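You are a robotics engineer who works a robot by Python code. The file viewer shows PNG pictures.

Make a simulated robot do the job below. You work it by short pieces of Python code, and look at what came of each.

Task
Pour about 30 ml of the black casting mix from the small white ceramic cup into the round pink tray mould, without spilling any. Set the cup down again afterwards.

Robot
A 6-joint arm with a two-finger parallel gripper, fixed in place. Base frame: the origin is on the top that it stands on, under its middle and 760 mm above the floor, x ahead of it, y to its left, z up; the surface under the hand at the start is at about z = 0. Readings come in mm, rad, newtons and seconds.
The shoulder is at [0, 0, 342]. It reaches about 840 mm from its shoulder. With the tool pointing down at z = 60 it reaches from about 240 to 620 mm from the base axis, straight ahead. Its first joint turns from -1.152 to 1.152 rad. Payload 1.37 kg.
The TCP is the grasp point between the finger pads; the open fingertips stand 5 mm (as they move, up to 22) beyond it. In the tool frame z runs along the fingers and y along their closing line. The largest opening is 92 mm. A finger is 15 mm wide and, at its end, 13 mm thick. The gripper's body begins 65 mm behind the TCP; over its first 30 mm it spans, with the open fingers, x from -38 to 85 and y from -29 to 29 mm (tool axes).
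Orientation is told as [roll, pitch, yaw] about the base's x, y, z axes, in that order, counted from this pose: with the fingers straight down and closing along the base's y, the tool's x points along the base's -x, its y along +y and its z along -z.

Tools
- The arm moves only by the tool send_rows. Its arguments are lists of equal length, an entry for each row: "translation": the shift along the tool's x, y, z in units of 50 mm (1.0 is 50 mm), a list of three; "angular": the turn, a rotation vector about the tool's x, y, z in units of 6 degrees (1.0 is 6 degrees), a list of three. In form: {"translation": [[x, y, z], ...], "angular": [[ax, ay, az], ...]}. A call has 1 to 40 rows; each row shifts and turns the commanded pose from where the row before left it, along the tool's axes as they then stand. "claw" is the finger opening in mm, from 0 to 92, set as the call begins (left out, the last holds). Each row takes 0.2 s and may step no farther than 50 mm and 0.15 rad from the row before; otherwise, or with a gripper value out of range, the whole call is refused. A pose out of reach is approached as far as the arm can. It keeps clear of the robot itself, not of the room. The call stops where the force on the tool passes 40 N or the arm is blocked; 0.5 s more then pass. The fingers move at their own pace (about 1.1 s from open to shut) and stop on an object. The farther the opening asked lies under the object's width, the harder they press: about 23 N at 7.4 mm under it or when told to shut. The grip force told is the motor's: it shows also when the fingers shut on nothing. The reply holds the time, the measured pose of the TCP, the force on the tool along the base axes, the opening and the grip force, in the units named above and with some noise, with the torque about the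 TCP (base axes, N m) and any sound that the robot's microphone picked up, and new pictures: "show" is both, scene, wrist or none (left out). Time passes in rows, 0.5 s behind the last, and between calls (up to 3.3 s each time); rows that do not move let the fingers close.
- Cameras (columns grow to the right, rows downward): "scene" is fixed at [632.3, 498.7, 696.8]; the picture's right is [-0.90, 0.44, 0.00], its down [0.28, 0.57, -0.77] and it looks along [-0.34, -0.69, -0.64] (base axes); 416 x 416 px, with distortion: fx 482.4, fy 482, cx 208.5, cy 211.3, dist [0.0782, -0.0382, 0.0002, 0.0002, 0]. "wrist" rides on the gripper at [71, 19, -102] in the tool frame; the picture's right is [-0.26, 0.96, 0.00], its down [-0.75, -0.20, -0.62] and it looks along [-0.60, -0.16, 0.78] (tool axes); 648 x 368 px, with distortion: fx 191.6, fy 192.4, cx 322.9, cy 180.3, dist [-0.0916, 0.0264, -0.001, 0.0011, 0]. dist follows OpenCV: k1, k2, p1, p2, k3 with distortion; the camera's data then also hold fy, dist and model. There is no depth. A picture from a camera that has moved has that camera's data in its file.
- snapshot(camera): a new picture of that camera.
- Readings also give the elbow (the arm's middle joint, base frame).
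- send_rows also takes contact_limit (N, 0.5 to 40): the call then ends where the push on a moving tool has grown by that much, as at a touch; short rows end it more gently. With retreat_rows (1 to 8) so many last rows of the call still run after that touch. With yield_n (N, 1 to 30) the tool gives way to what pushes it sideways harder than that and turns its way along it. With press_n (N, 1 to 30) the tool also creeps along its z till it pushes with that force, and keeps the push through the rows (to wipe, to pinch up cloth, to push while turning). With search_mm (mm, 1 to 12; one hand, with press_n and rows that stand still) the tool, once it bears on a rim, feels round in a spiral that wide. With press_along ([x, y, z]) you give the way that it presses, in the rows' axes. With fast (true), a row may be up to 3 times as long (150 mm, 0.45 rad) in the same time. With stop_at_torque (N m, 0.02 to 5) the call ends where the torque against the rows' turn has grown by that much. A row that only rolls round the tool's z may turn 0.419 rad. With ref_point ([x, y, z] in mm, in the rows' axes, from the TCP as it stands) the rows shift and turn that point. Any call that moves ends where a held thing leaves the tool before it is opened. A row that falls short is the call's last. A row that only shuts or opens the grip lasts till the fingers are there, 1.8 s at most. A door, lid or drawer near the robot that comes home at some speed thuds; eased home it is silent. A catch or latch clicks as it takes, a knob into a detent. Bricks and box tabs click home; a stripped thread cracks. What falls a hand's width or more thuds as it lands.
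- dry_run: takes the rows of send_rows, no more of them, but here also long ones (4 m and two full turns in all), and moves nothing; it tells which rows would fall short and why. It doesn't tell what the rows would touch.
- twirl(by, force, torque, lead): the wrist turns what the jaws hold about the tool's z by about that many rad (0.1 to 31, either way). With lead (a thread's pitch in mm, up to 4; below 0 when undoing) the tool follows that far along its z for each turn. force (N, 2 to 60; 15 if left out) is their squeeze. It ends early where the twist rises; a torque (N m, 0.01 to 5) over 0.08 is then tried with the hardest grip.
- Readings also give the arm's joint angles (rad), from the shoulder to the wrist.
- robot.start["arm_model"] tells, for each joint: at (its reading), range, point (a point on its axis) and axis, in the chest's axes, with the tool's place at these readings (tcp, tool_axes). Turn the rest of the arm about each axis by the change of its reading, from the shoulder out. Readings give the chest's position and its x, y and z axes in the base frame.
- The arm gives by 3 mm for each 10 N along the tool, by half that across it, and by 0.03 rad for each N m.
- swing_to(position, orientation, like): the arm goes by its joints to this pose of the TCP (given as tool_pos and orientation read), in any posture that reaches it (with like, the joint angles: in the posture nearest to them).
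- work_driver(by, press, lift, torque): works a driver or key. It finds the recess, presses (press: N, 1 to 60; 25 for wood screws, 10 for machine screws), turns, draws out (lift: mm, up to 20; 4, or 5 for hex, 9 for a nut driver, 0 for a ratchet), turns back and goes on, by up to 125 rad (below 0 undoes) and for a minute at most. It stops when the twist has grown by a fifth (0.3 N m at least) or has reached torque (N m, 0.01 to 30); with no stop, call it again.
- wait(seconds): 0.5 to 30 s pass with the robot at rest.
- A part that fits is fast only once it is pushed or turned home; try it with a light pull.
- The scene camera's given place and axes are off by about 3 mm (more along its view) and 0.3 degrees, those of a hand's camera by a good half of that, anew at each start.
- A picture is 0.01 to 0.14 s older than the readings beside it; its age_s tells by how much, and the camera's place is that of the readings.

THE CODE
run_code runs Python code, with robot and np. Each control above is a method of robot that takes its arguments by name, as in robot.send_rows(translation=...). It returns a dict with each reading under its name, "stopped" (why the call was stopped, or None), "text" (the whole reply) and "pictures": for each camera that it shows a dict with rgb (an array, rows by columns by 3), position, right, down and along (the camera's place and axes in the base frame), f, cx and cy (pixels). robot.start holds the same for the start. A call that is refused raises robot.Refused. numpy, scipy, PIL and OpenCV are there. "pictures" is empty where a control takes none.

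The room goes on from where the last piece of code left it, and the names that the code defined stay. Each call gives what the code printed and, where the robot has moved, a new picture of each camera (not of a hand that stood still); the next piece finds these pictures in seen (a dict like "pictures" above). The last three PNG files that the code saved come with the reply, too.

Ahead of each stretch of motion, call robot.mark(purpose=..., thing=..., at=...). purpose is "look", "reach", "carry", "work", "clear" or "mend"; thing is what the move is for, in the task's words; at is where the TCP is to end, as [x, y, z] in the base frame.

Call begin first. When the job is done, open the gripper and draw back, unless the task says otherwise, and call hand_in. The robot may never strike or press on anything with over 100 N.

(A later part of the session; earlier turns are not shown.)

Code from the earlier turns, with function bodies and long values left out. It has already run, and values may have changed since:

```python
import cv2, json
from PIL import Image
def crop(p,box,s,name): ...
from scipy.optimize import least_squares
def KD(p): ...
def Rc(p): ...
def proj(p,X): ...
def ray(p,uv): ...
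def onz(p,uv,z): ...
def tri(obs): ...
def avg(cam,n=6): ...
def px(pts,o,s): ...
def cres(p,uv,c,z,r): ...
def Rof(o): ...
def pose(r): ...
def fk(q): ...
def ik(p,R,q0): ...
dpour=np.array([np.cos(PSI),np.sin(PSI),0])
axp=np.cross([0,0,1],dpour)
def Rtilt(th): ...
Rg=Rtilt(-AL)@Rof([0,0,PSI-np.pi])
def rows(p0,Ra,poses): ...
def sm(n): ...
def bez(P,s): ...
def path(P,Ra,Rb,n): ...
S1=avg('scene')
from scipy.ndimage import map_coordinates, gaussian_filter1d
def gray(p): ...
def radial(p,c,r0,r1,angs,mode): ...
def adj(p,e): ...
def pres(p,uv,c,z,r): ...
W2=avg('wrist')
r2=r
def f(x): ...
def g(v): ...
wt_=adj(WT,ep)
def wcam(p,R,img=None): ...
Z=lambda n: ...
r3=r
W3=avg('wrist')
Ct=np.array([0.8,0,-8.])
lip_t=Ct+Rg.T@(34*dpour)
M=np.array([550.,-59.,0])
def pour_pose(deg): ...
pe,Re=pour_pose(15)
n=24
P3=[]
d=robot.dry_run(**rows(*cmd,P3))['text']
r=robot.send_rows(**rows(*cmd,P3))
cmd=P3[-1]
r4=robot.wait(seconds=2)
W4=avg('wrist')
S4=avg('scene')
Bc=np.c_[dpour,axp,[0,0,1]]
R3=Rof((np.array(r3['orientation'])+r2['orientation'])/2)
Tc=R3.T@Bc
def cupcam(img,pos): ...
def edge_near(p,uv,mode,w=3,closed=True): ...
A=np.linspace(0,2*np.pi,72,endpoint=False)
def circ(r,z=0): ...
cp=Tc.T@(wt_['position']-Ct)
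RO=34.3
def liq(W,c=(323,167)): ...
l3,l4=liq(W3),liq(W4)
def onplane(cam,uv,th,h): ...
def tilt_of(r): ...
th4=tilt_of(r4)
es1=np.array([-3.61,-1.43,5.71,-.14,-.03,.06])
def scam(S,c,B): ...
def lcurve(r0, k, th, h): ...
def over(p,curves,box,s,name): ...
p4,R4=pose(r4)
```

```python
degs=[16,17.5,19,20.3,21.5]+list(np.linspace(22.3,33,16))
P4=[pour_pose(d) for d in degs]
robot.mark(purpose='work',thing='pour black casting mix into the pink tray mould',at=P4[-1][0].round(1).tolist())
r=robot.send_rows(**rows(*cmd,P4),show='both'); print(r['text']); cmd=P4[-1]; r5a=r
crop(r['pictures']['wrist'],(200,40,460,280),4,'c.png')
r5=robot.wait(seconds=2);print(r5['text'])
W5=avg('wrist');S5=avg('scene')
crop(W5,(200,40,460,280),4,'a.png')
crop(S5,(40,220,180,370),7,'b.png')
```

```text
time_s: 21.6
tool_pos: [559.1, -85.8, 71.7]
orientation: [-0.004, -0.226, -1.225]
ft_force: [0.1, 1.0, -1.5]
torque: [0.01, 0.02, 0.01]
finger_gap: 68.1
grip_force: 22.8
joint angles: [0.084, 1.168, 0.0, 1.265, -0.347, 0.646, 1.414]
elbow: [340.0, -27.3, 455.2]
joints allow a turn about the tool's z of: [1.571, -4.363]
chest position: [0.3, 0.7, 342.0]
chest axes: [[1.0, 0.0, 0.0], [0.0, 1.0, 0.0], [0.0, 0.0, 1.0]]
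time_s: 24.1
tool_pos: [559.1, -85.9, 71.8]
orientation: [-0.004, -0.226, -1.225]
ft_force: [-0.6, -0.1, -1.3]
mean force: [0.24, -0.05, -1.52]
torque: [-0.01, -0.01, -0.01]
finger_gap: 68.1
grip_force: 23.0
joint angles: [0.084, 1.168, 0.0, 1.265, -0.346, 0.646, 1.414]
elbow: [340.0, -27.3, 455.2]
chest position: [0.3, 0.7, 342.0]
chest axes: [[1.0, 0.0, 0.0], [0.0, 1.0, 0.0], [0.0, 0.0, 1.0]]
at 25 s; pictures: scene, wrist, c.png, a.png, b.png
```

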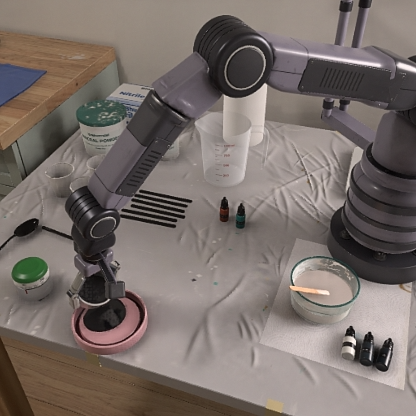

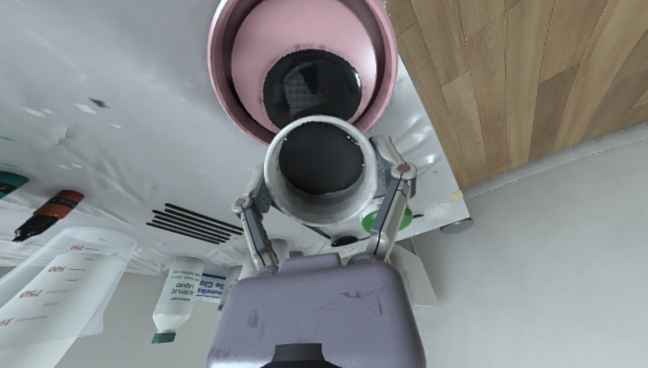

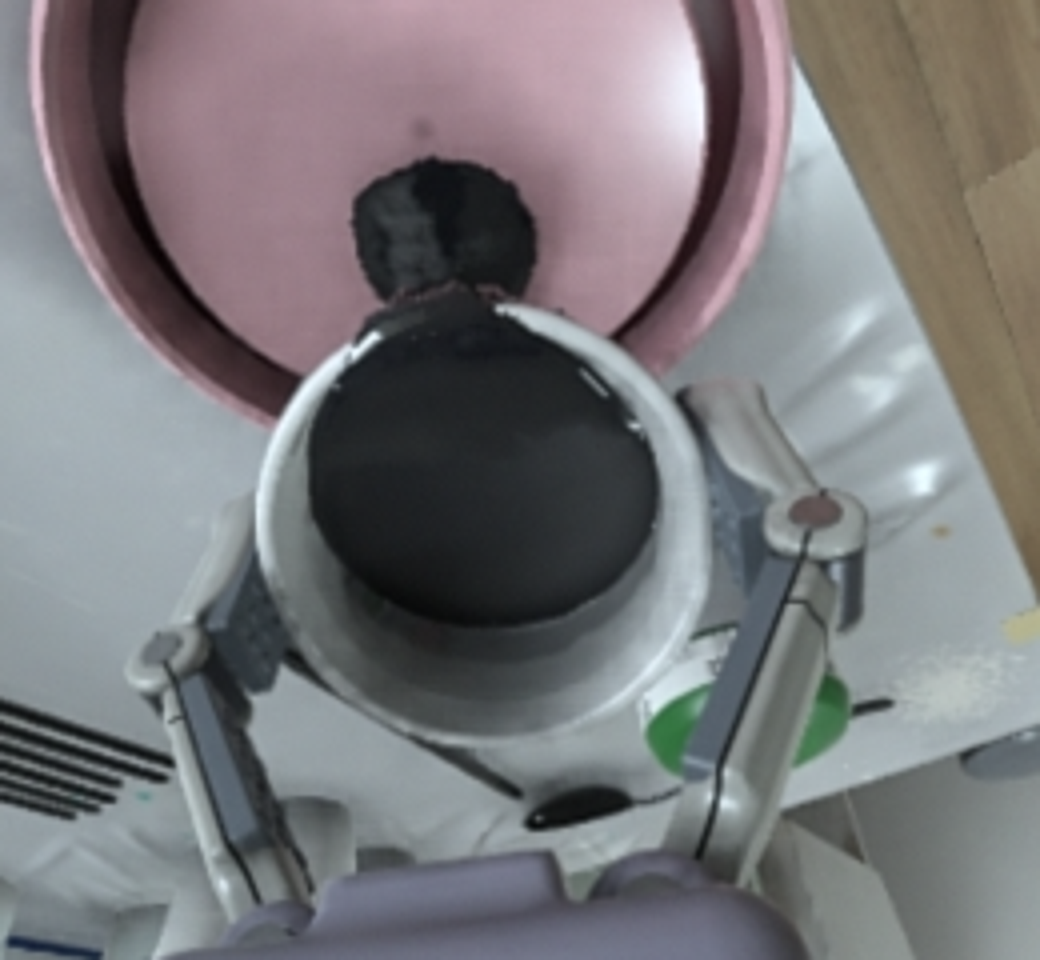

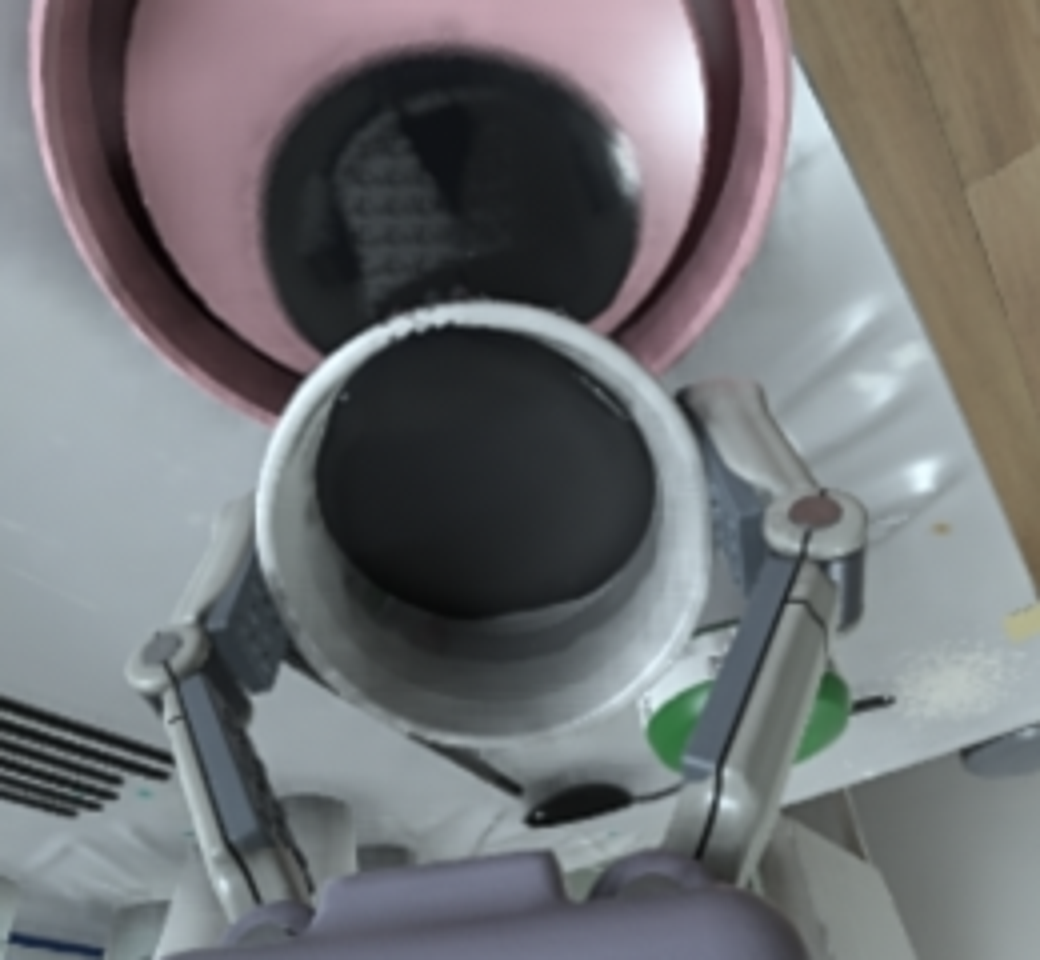

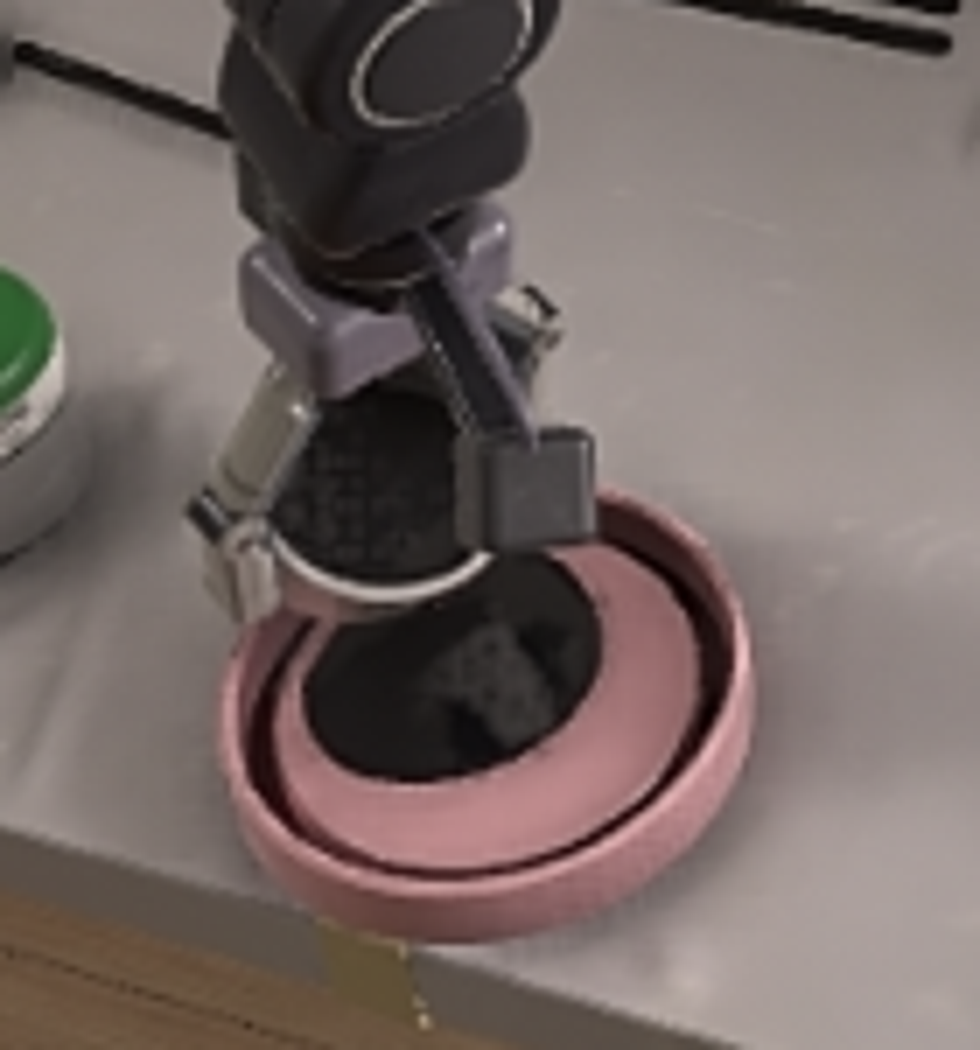

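```python
W5=avg('wrist',10);S5=avg('scene',10)
th5=tilt_of(r5);print(np.degrees(th5))
def fitcp(W):
    c=cp.copy()
    for it in range(2):
        e,sc=edge_near(W,proj(cupcam(W,c if it else W4['cp']),circ(RO)),'down',2-it*.8);e=e[sc>4]
        o=least_squares(lambda v:pres(cupcam(W,v),e,np.zeros(2),0,RO),c,loss='soft_l1',f_scale=.3);c=o.x
    W['cp']=c;return c
print(fitcp(W5))
def enh(W,gam=.6):
    q=dict(W);q['rgb']=(255*(W['rgb']/255.)**gam).astype(np.uint8);return q
cam=cupcam(W5,W4['cp'])
l5,sc=edge_near(enh(W5),proj(cam,lcurve(28.6,0,th5,19)),'up',4)
for h in [17,18,19,20]:
    X=onplane(cam,l5,th5,h);print(h,np.hypot(*X[:,:2].T)[::3].round(1))
print(X[::3,2].round(1))
box=(258,105,388,235)
over(enh(W5),[(l5,(255,255,0)),(proj(cam,lcurve(28.6,0,th5,19)),(0,255,255))],box,8,'a.png')
over(enh(W5),[],box,8,'c.png')
p5,R5=pose(r5);off=np.array([560.218,-89.448,75.949])-(p4+R4@Ct)
s=scam(S5,p5+R5@Ct+off,R5@Tc);u=proj(s,[0,0,-10])[0].round().astype(int)
over(enh(S5),[(proj(s,circ(33.6)),(0,255,0)),(proj(s,lcurve(28.6,0,th5,19)),(0,255,255))],(u[0]-28,u[1]-28,u[0]+36,u[1]+48),14,'b.png')
```

```text
33.00075020760893
[ 30.82602672 -20.13159697 107.89395811]
17 [30.8 30.6 28.5 28.3 27.9 27.7 27.2 26.8 26.7 26.8 26.8 24.9 24.3 25.4 26.6 27.1 27.4 27.8 28.4 28.5 29.  29.4 30.9 30.9]
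18 [30.7 30.7 28.6 28.5 28.1 28.1 27.7 27.3 27.2 27.4 27.4 25.5 24.8 25.8 27.1 27.4 27.6 27.9 28.5 28.5 29.  29.4 30.8 30.8]
19 [30.7 30.7 28.7 28.7 28.4 28.5 28.1 27.8 27.8 28.  28.1 26.1 25.4 26.3 27.5 27.7 27.8 28.1 28.5 28.5 29.  29.3 30.8 30.8]
20 [30.7 30.8 28.8 28.9 28.7 28.8 28.6 28.3 28.4 28.6 28.7 26.6 25.9 26.8 27.9 28.1 28.1 28.2 28.6 28.5 28.9 29.2 30.7 30.7]
[ -0.   -0.7  -3.9  -6.9 -10.9 -15.3 -20.1 -24.7 -29.2 -33.1 -36.1 -36.7 -36.8 -36.8 -35.7 -32.9 -29.2 -24.9 -20.2 -15.4 -10.7  -6.6  -2.7  -0.7]
at 25 s; pictures: a.png, c.png, b.png
```

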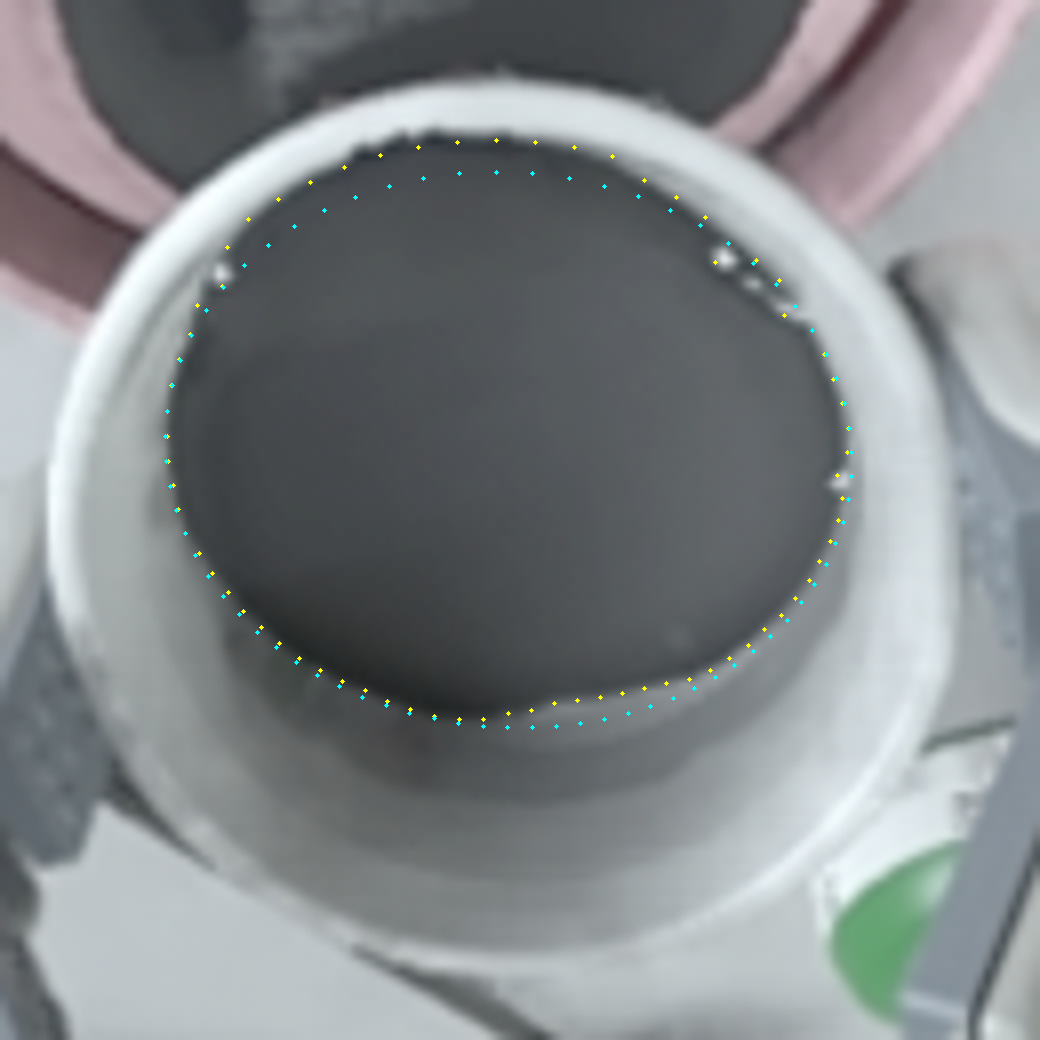

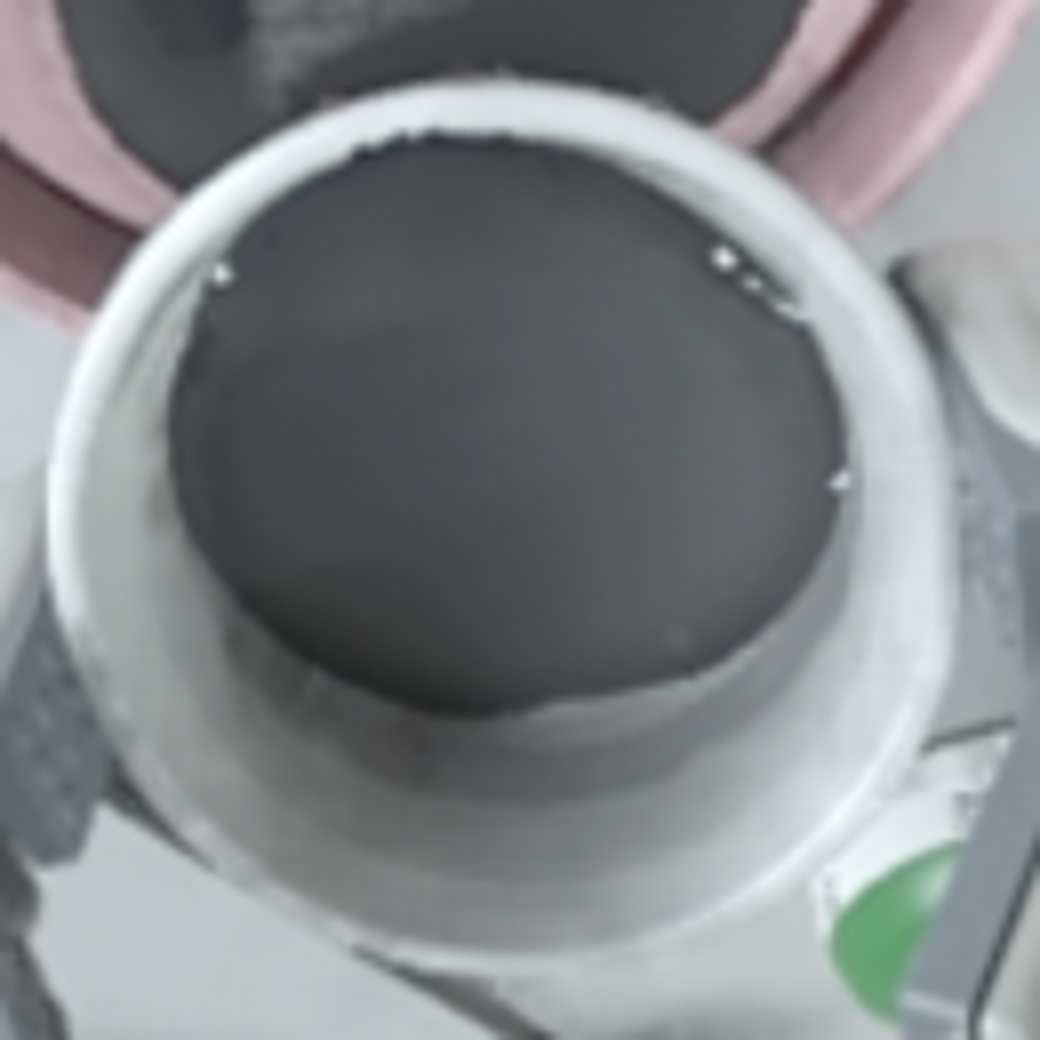

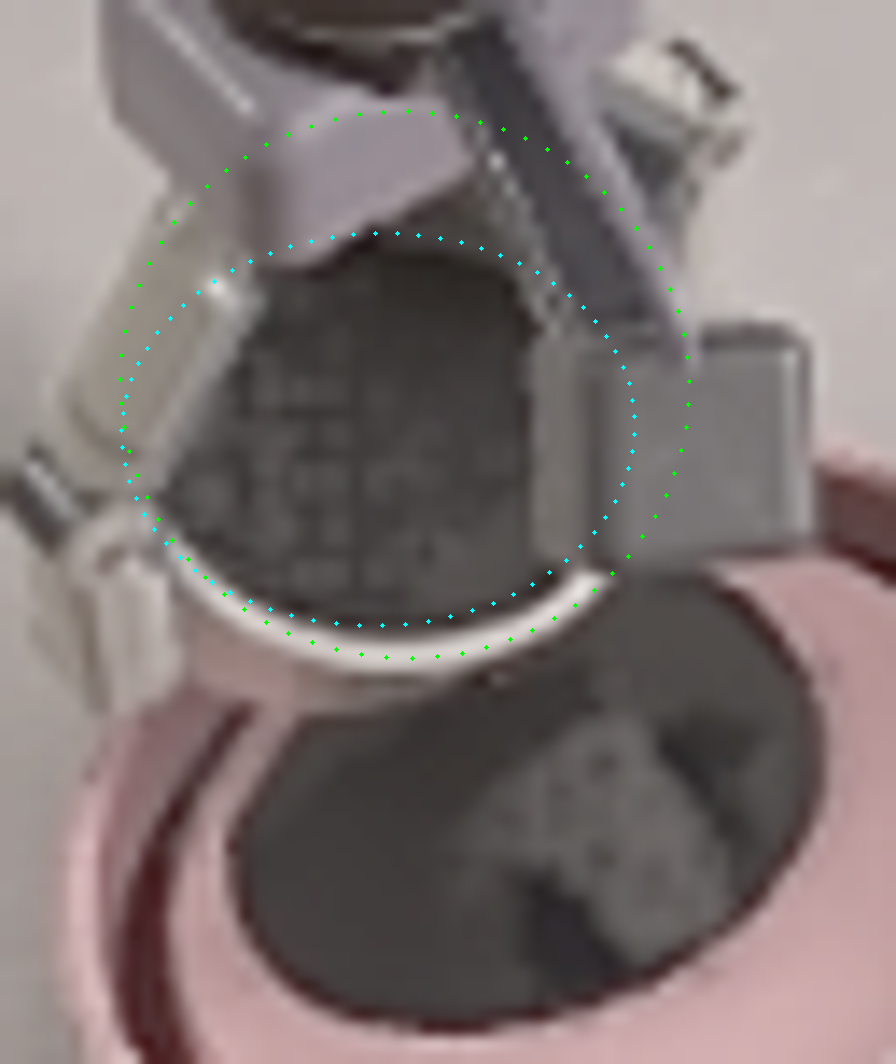

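```python
def vol(th,h,D=36.8,r=28.6):
    zz=np.linspace(-D,0,400);zz=(zz[1:]+zz[:-1])/2
    rr=np.interp(zz,[-37,-20,-7,-3,0],[r-.5,r,r+.1,r+.8,31])
    x=np.clip((zz+h)/max(np.tan(th),1e-6),-rr,rr)
    return np.sum(rr**2*np.arccos(x/rr)-x*np.sqrt(rr**2-x**2))*(zz[1]-zz[0])/1000
# joint fit of levels with one wall
def lpts(W,th,h):
    cam=cupcam(W,W4['cp']);e,sc=edge_near(W,proj(cam,lcurve(28.6,0,th,h)),'up',2.5);return cam,e
data=[(W3,0,13.5),(W4,th4,13.5),(W5,th5,20)]
L=[lpts(*d) for d in data]
def g(v):
    out=[]
    for (cam,e),(W,th,h),hh in zip(L,data,v[:3]):
        z0=onplane(cam,e,th,h)[:,2];m=(z0<-8)&(z0>-34)
        X=onplane(cam,e[m],th,hh);out.append(np.hypot(X[:,0],X[:,1])-(v[3]+v[4]*(X[:,2]+20)))
    return np.concatenate(out)
o=least_squares(g,[13.5,13.5,20,28.6,0],loss='soft_l1',f_scale=.15);print(o.x,o.fun.std())
V0=vol(0,13.4);print(V0)
for d in [33,36,38,39,40,41,42]:
    t=np.radians(d);print(d,round(V0-vol(t,31*np.tan(t)),1))
```

```text
[13.71544243 12.79488343 19.27499066 28.29384866  0.02460724] 0.27805447583183024
59.48798654492372
33 17.0
36 22.5
38 25.8
39 27.4
40 29.0
41 30.4
42 31.8
at 25 s; pictures: none, as the robot has not moved
```

```python
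degs=list(np.linspace(33.8,40.6,9))
P5=[pour_pose(d) for d in degs]
robot.mark(purpose='work',thing='pour black casting mix into the pink tray mould',at=P5[-1][0].round(1).tolist())
r=robot.send_rows(**rows(*cmd,P5),show='both'); print(r['text']); cmd=P5[-1]; r6a=r
crop(r['pictures']['wrist'],(200,0,460,260),4,'c.png')
r6=robot.wait(seconds=2);print(r6['text'])
W6=avg('wrist');S6=avg('scene')
crop(W6,(200,0,460,260),4,'a.png')
crop(S6,(40,220,180,370),7,'b.png')
```

```text
time_s: 27.5
tool_pos: [558.9, -85.2, 73.1]
orientation: [0.002, -0.361, -1.23]
ft_force: [0.2, -0.3, -1.3]
torque: [0.0, 0.0, 0.02]
finger_gap: 68.1
grip_force: 22.4
joint angles: [0.038, 1.157, 0.0, 1.325, -0.611, 0.609, 1.686]
elbow: [340.0, -15.9, 457.8]
joints allow a turn about the tool's z of: [1.222, -4.712]
chest position: [0.3, 0.7, 342.0]
chest axes: [[1.0, 0.0, 0.0], [0.0, 1.0, 0.0], [0.0, 0.0, 1.0]]
time_s: 30.0
tool_pos: [558.9, -85.0, 73.2]
orientation: [0.002, -0.361, -1.23]
ft_force: [0.5, 0.9, -1.6]
mean force: [0.12, 0.05, -1.32]
torque: [0.02, 0.02, 0.05]
finger_gap: 68.1
grip_force: 22.9
joint angles: [0.038, 1.157, 0.0, 1.325, -0.611, 0.607, 1.686]
elbow: [340.0, -15.9, 457.8]
chest position: [0.3, 0.7, 342.0]
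chest axes: [[1.0, 0.0, 0.0], [0.0, 1.0, 0.0], [0.0, 0.0, 1.0]]
at 30 s; pictures: scene, wrist, c.png, a.png, b.png
```

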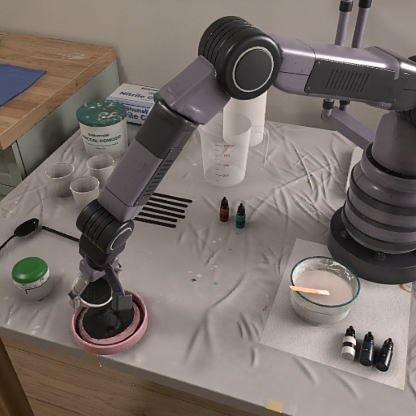

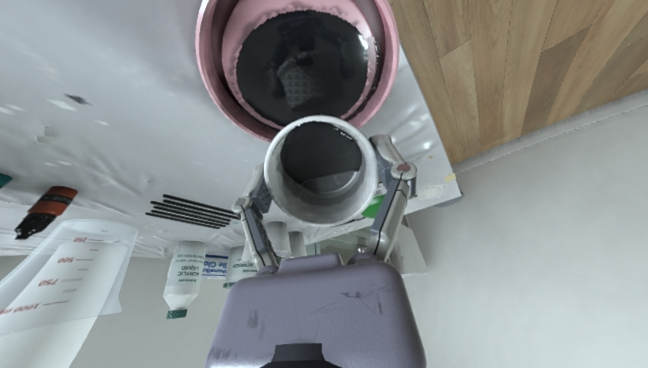

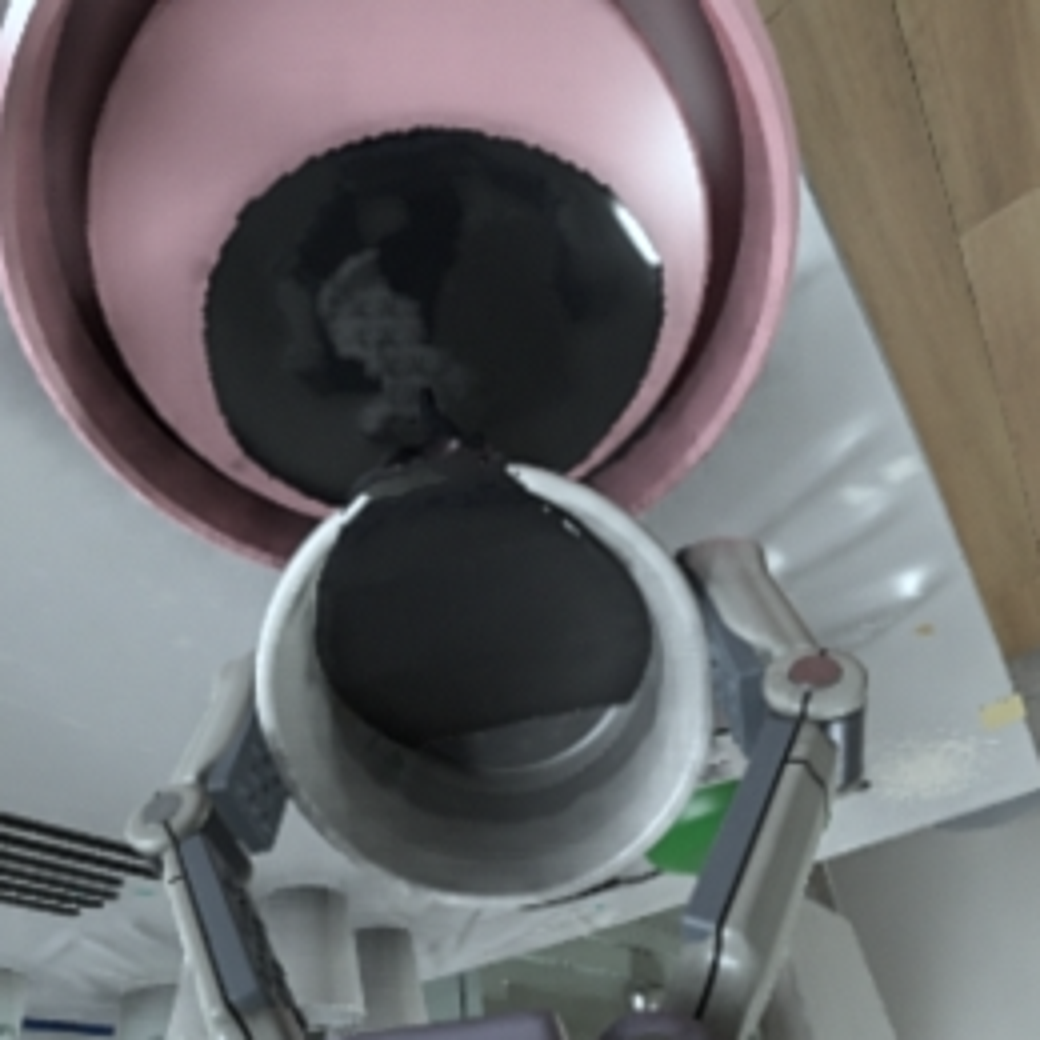

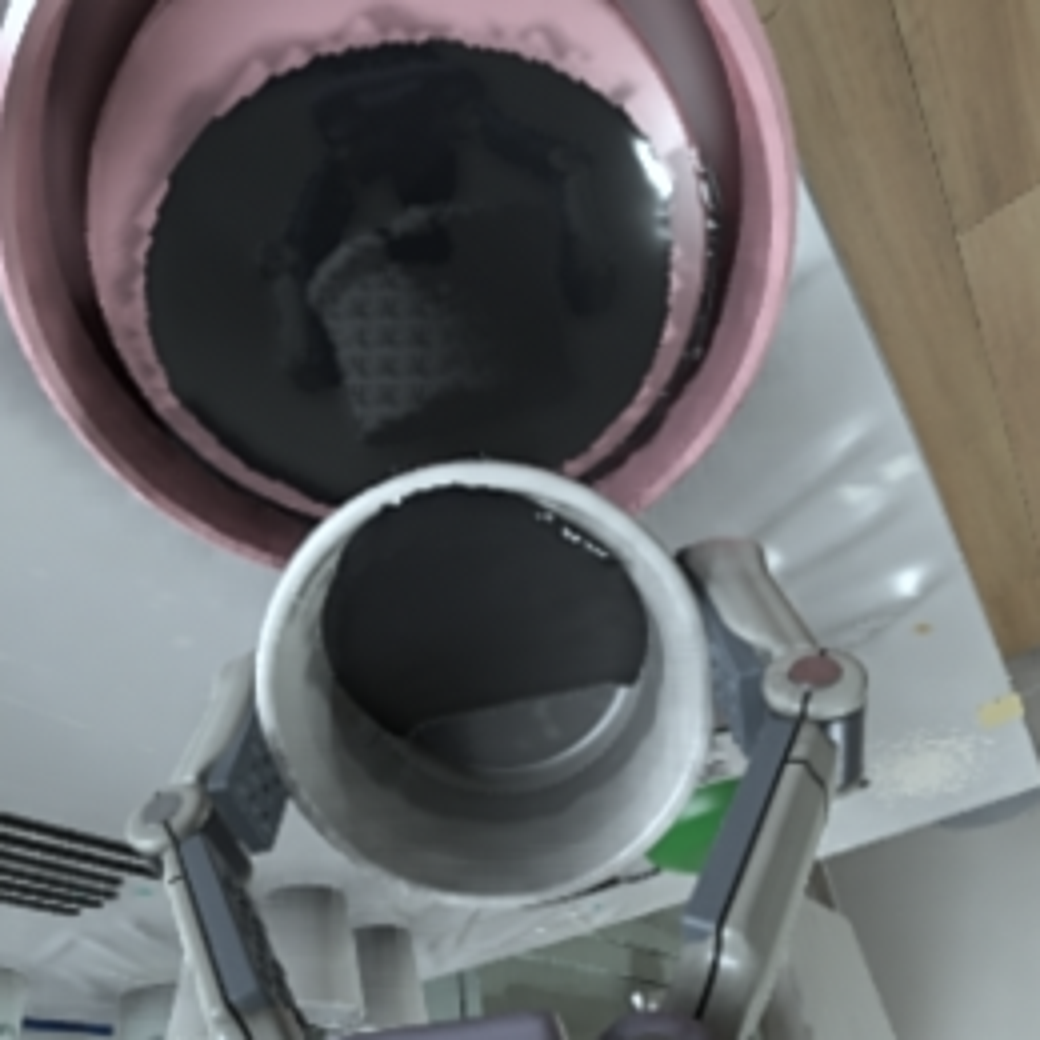

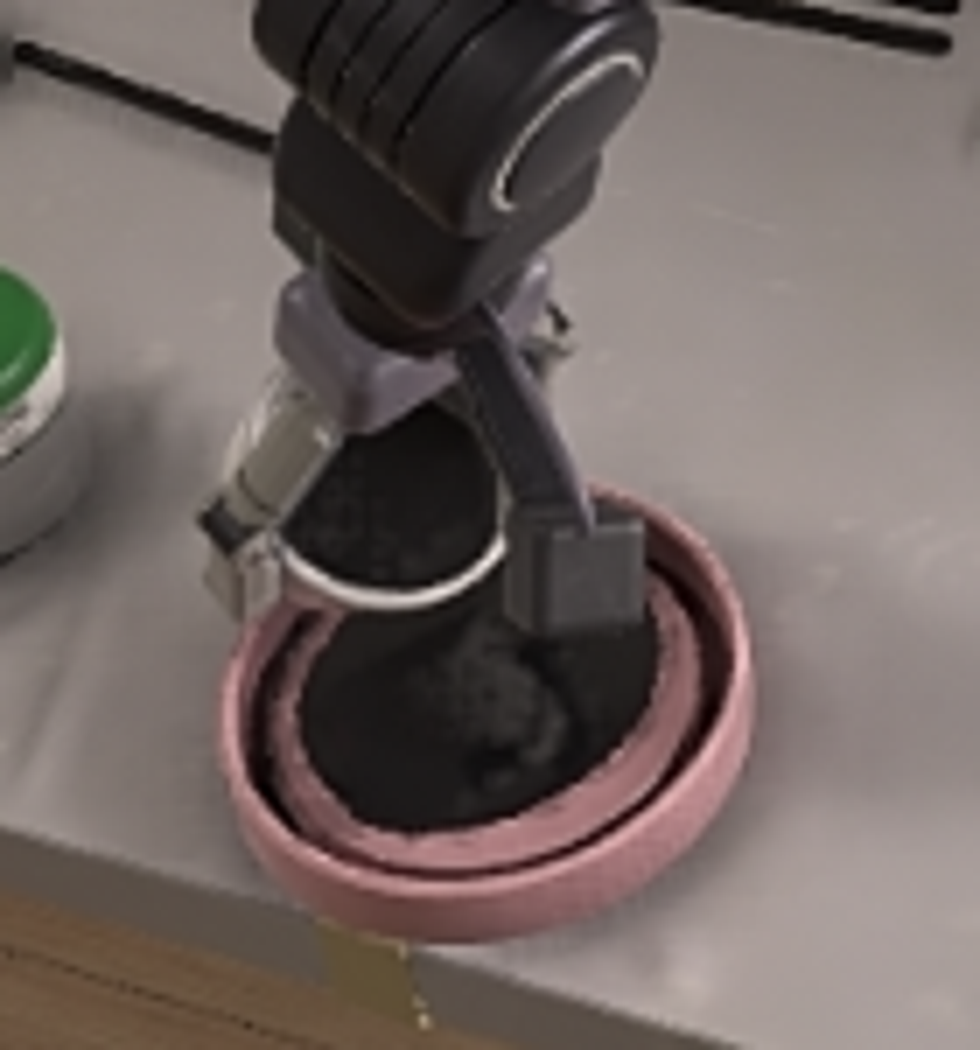

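```python
W6=avg('wrist',10);th6=tilt_of(r6);print(np.degrees(th6),fitcp(W6))
cam=cupcam(W6,W4['cp'])
h6=31*np.tan(th6);print(h6)
def lc(th,h,D=36.8):
    X=lcurve(28.8,.02,th,h);m=X[:,2]<-D;X[m,2]=-D;X[m,0]=(h-D)/np.tan(th);return X
l6,sc=edge_near(enh(W6),proj(cam,lc(th6,h6)),'up',4)
for h in [24,25,26,27,28]:
    X=onplane(cam,l6,th6,h);D=-np.median(X[30:43,2]);print(h,np.hypot(*X[:,:2].T)[::3].round(1),round(D,1),round(vol(0,13.4,D)-vol(th6,h,D),1))
over(enh(W6),[(l6,(255,255,0)),(proj(cam,lc(th6,h6)),(0,255,255)),(proj(cam,circ(26,-36.8)),(255,0,0))],box,8,'a.png')
ring=px([(430,742),(470,765),(510,770),(550,760),(585,738),(612,710),(622,690)],(200,0),4)
print(least_squares(lambda v:pres(cam,ring,np.zeros(2),v[0],v[1]),[-37,26]).x)
```

```text
40.736905881812106 [ 31.0253801  -19.95316169 107.13726328]
26.698966794490577
24 [30.9 30.7 29.5 28.3 28.1 27.5 27.2 27.  26.9 21.2 16.  11.8 10.  12.8 17.7 24.7 26.9 27.3 27.8 28.2 28.7 26.8 30.  31.1] 32.8 22.2
25 [30.9 30.8 29.6 28.5 28.3 27.9 27.7 27.5 27.5 21.7 16.5 12.2 10.4 13.1 17.9 25.  27.2 27.4 27.8 28.2 28.6 26.7 30.  31. ] 34.1 24.9
26 [30.9 30.8 29.8 28.7 28.6 28.3 28.1 28.  28.1 22.2 17.  12.7 10.8 13.3 18.1 25.2 27.4 27.6 27.9 28.2 28.6 26.6 29.9 31. ] 35.4 27.7
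27 [30.9 30.9 29.9 28.9 28.9 28.7 28.6 28.6 28.6 22.7 17.5 13.2 11.2 13.6 18.3 25.5 27.6 27.7 28.  28.2 28.6 26.5 29.8 31. ] 36.8 30.6
28 [30.9 30.9 30.  29.1 29.2 29.  29.  29.1 29.2 23.3 18.  13.6 11.6 13.9 18.5 25.8 27.8 27.9 28.1 28.2 28.5 26.5 29.8 30.9] 38.1 33.4
[-37.77231742  25.46761059]
at 30 s; pictures: a.png
```

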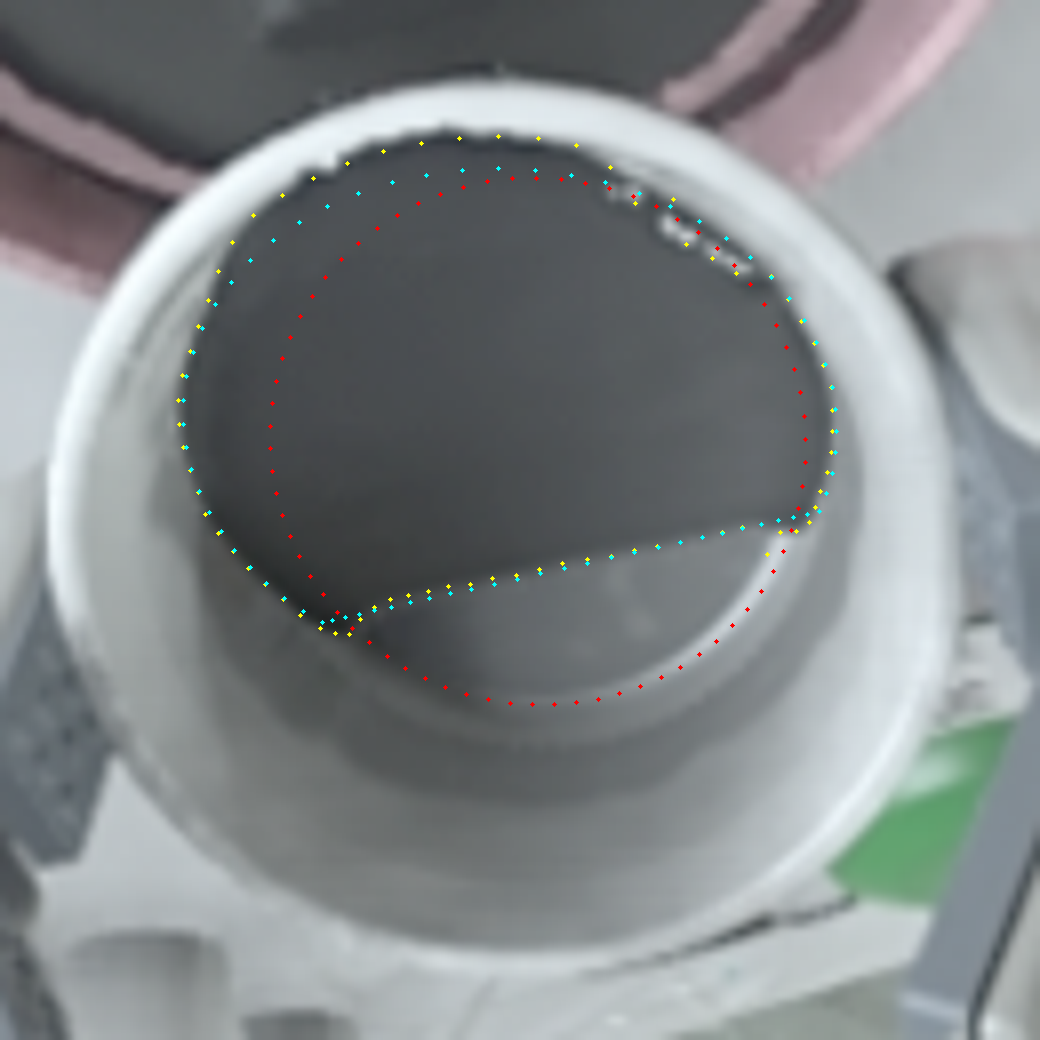

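```python
P6=[]
for s in sm(11):
    p_,R_=pour_pose(40.6*(1-s));P6.append((p_+[0,0,8*s],R_))
robot.mark(purpose='work',thing='end the pour, small white ceramic cup upright',at=P6[-1][0].round(1).tolist())
r=robot.send_rows(**rows(*cmd,P6)); print(r['text']); cmd=P6[-1]; r7=r
```

```text
time_s: 32.6
tool_pos: [560.0, -88.8, 71.8]
orientation: [0.005, 0.349, -1.225]
ft_force: [-0.2, -0.2, -1.4]
torque: [0.0, 0.02, 0.03]
finger_gap: 68.1
grip_force: 23.3
joint angles: [0.253, 1.342, 0.0, 0.857, 0.316, 1.162, 0.813]
elbow: [346.0, -89.2, 395.7]
joints allow a turn about the tool's z of: [2.094, -3.84]
chest position: [0.3, 0.7, 342.0]
chest axes: [[1.0, 0.0, 0.0], [0.0, 1.0, 0.0], [0.0, 0.0, 1.0]]
at 33 s; pictures: scene, wrist
```

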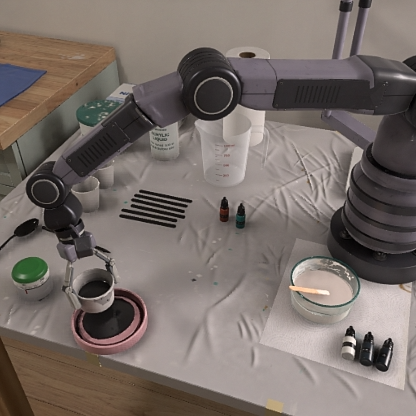

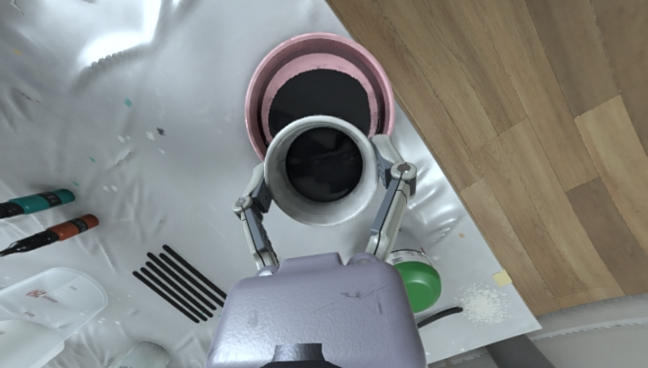

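```python
W7=avg('wrist',10);S7=avg('scene',10);th7=tilt_of(r7);print(np.degrees(th7),fitcp(W7))
for W,th,h in [(W3,0,13.5),(W7,th7,25)]:
    cam,e=lpts(W,th,h)
    o=least_squares(lambda v:pres(cam,e,np.zeros(2),-v[0],v[1]),[h,28.5],loss='soft_l1',f_scale=.2);print(o.x,o.fun.std())
p7,R7=pose(r7);c=p7+R7@Ct+off;B=R7@Tc;S=S7
for it in range(3):
    s=scam(S,c,B);e,sc=edge_near(S,proj(s,circ(33.5)),'ridge',2.5-it*.7);e=e[sc>4]
    o=least_squares(lambda v:pres(scam(S,c+v[:2]@Rc(S)[:2],B),e,np.zeros(2),0,v[2]),[0,0,33.3],loss='soft_l1',f_scale=.2);c=c+o.x[:2]@Rc(S)[:2]
s=scam(S,c,B);le,sc=edge_near(enh(S),proj(s,lcurve(28.5,0,th7,25)),'up',2.5)
print(least_squares(lambda v:pres(s,le[22:40],np.zeros(2),-v[0],28.5),[25],loss='soft_l1',f_scale=.2).x)
u=proj(s,[0,0,-10])[0].round().astype(int)
over(enh(S7),[(proj(s,circ(33.6)),(0,255,0)),(proj(s,lcurve(28.5,0,th7,25.2)),(0,255,255)),(le[22:40],(255,255,0))],(u[0]-28,u[1]-28,u[0]+36,u[1]+48),14,'b.png')
crop(W7,(200,0,460,260),4,'a.png')
```

```text
0.05806329086436478 [ 30.74503144 -20.00516497 108.00403298]
[13.41073315 28.29508198] 0.3140402252699385
[22.02865338 27.38558746] 1.355900756011191
[23.45873015]
at 33 s; pictures: b.png, a.png
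```

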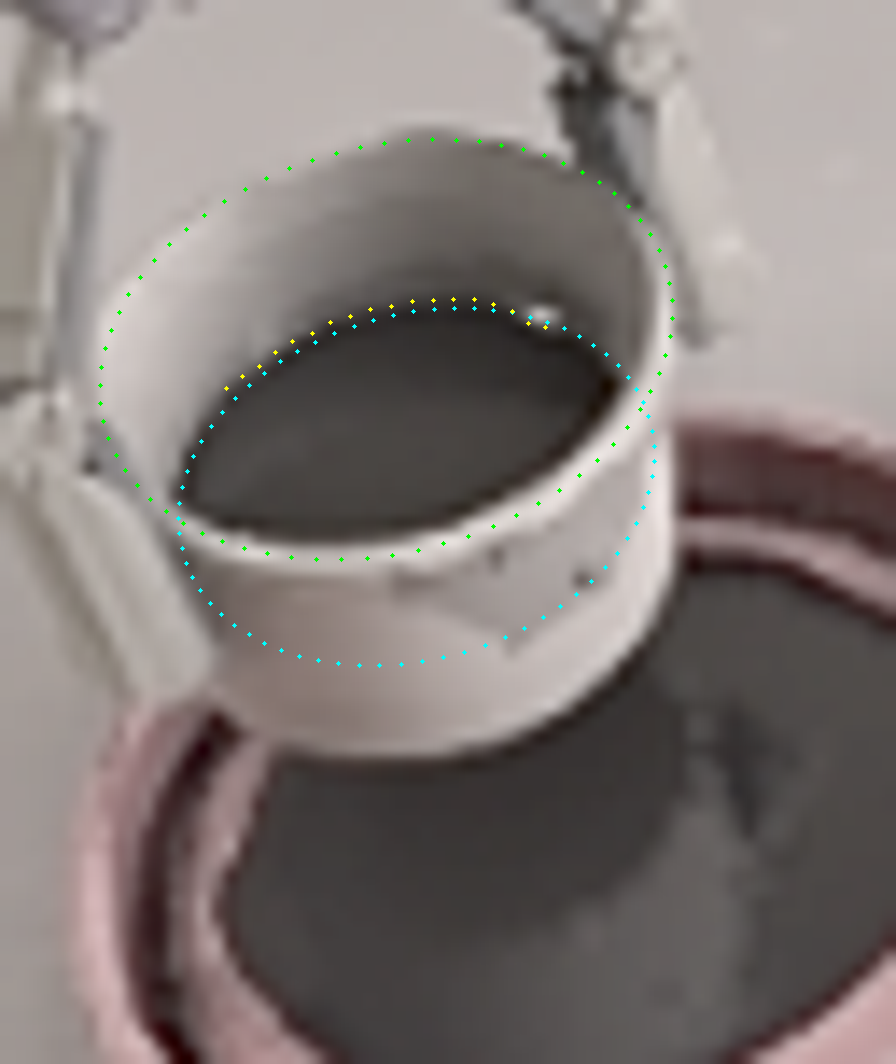

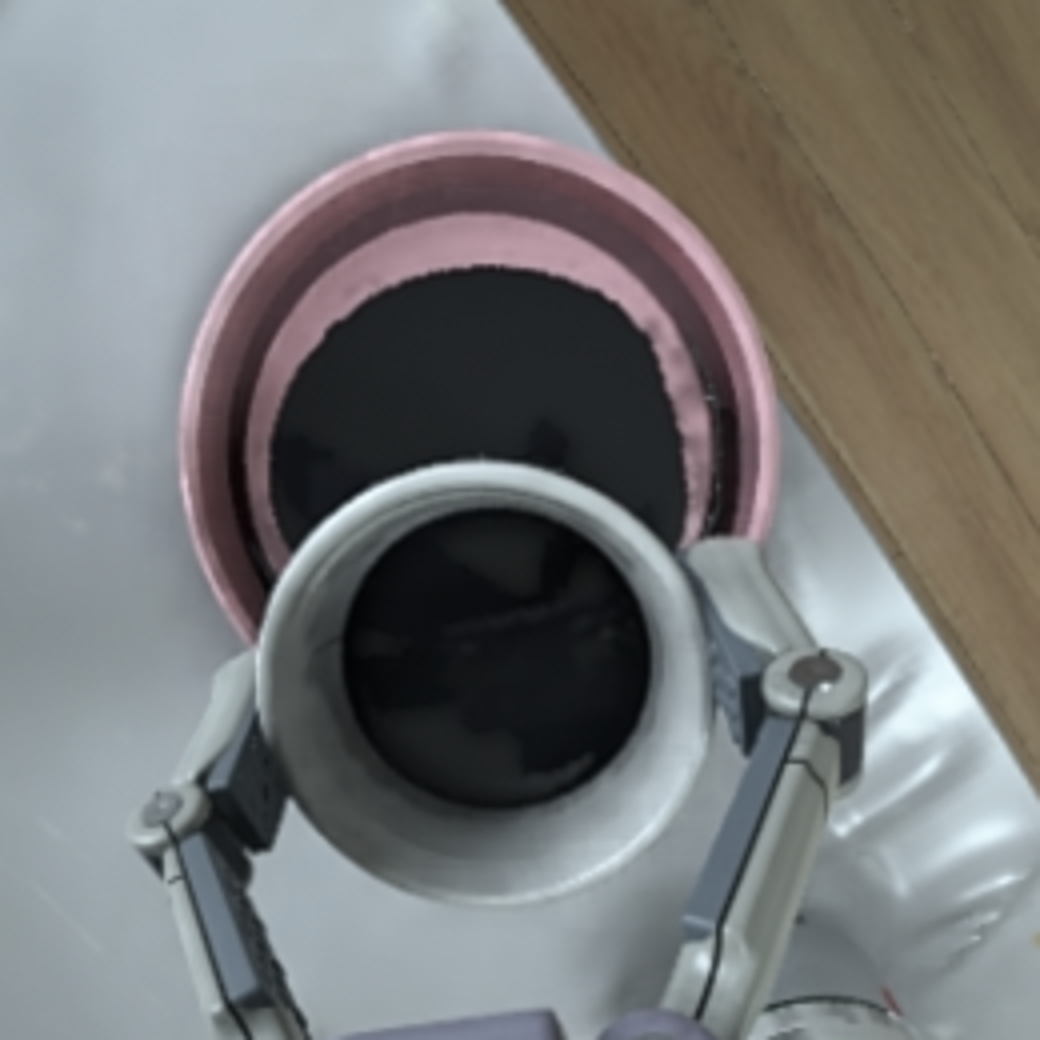

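```python
def thr_edge(W,cam,X,w=4):
    uv=proj(cam,X);g=gray(W);t=np.roll(uv,-1,0)-np.roll(uv,1,0)
    nn=np.c_[t[:,1],-t[:,0]];nn/=np.linalg.norm(nn,axis=1)[:,None]
    if np.mean(((uv-uv.mean(0))*nn).sum(1))<0: nn=-nn
    rr=np.arange(-w-3,w+3,.05);out=[]
    for a,b in zip(uv,nn):
        v=map_coordinates(g,[a[1]+rr*b[1],a[0]+rr*b[0]],order=3)
        s=gaussian_filter1d(np.log(np.maximum(v,0)+15),10,order=1);s[np.abs(rr)>w]=-9;k=s.argmax()
        lo=v[k-30];hi=v[k+36];j=k-30+np.argmax(v[k-30:]>(lo+hi)/2);out.append(a+rr[j]*b)
    return np.array(out)
cam=cupcam(W7,W4['cp'])
sets=[(W3,0,13.4),(W4,th4,13.4),(W5,th5,20),(W6,th6,27),(W7,th7,24)]
E=[thr_edge(W,cam,lc(max(th,1e-6),h)) for W,th,h in sets]
for i in [0,4]:
    o=least_squares(lambda v:pres(cam,E[i],np.zeros(2),-v[0],v[1]),[20,28.5],loss='soft_l1',f_scale=.2);print(o.x,o.fun.std(),o.fun[::3].round(1))
    for r_ in [28,28.4]:
        o=least_squares(lambda v:pres(cam,E[i],v[1:],-v[0],r_),[20,0,0],loss='soft_l1',f_scale=.2);print(r_,o.x,o.fun.std())
# rim change between pictures
for W,_,_ in sets:
    e,sc=edge_near(W,proj(cam,circ(RO)),'abs',1.5);print(pres(cam,e,np.zeros(2),0,RO)[::3].round(1))
over(enh(W7),[(E[4],(255,255,0)),(proj(cam,circ(RO)),(255,0,0))],box,8,'a.png')
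over(enh(W3),[(E[0],(255,255,0)),(proj(cam,circ(RO)),(255,0,0))],box,8,'b.png')
over(enh(W6),[(E[3],(255,255,0)),(proj(cam,circ(RO)),(255,0,0))],box,8,'c.png')
```

```text
[13.36056103 28.3070119 ] 0.29868614298741625 [-0.3 -0.3 -0.2 -0.6 -0.3 -0.3 -0.4 -0.2 -0.1  0.   0.1  0.1  0.1  0.2  0.4  0.3  0.5  0.4  0.3  0.2  0.2  0.2 -0.  -0.1]
28 [12.04543164  0.19710102 -0.44283356] 0.09134713659532866
28.4 [13.75178946 -0.24230594 -0.1636737 ] 0.09134713639855148
[21.7560772  27.30937117] 0.3221069925750994 [-0.4 -0.2 -0.4 -0.6 -0.6 -0.6 -0.5 -0.3 -0.  -0.   0.1  0.   0.1  0.2  0.3  0.4  0.3  0.4  0.3  0.3  0.1 -0.   0.1 -0.2]
28 [25.13665364 -0.97267917  0.25466847] 0.10003118243881556
28.4 [27.03002892 -1.4287973   0.54379263] 0.1000311820751574
[-0.3 -0.2 -0.1 -0.1 -0.2  0.1 -0.6 -0.   0.3 -0.7  0.4 -0.3  0.1 -0.6  0.2 -0.1  0.1 -0.5 -1.1  0.1 -0.1  0.3  0.2  0.4]
[ 0.1 -0.2  0.1  0.1 -0.   0.2 -0.5 -0.1  0.1  0.5 -1.5 -1.5 -0.   0.1  0.5  0.6  0.3 -0.5 -1.  -0.   0.3 -0.4  0.3  0.3]
[ 0.4  0.1 -0.1 -0.1 -0.2  0.1 -0.3 -0.2  1.5 -1.5  0.5  0.6 -1.5 -1.  -1.3 -1.5  0.3 -0.6 -1.2  0.2 -0.5  0.2  0.6  0.4]
[ 0.1  0.1  0.1 -0.3 -0.3  0.2 -0.5  0.1  0.2 -1.5 -1.5 -1.5  0.2  0.3  0.2  0.9  1.1 -0.4 -1.1  0.2 -0.6 -0.4  0.5  0.2]
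[ 0.1  0.1  0.1  0.2 -0.1  0.2 -1.5 -0.2 -0.   0.3  0.4 -0.5 -0.7 -1.4 -0.5 -0.4 -0.4  0.9 -1.5 -0.   0.7  0.6  0.5  0.4]
at 33 s; pictures: a.png, b.png, c.png
```

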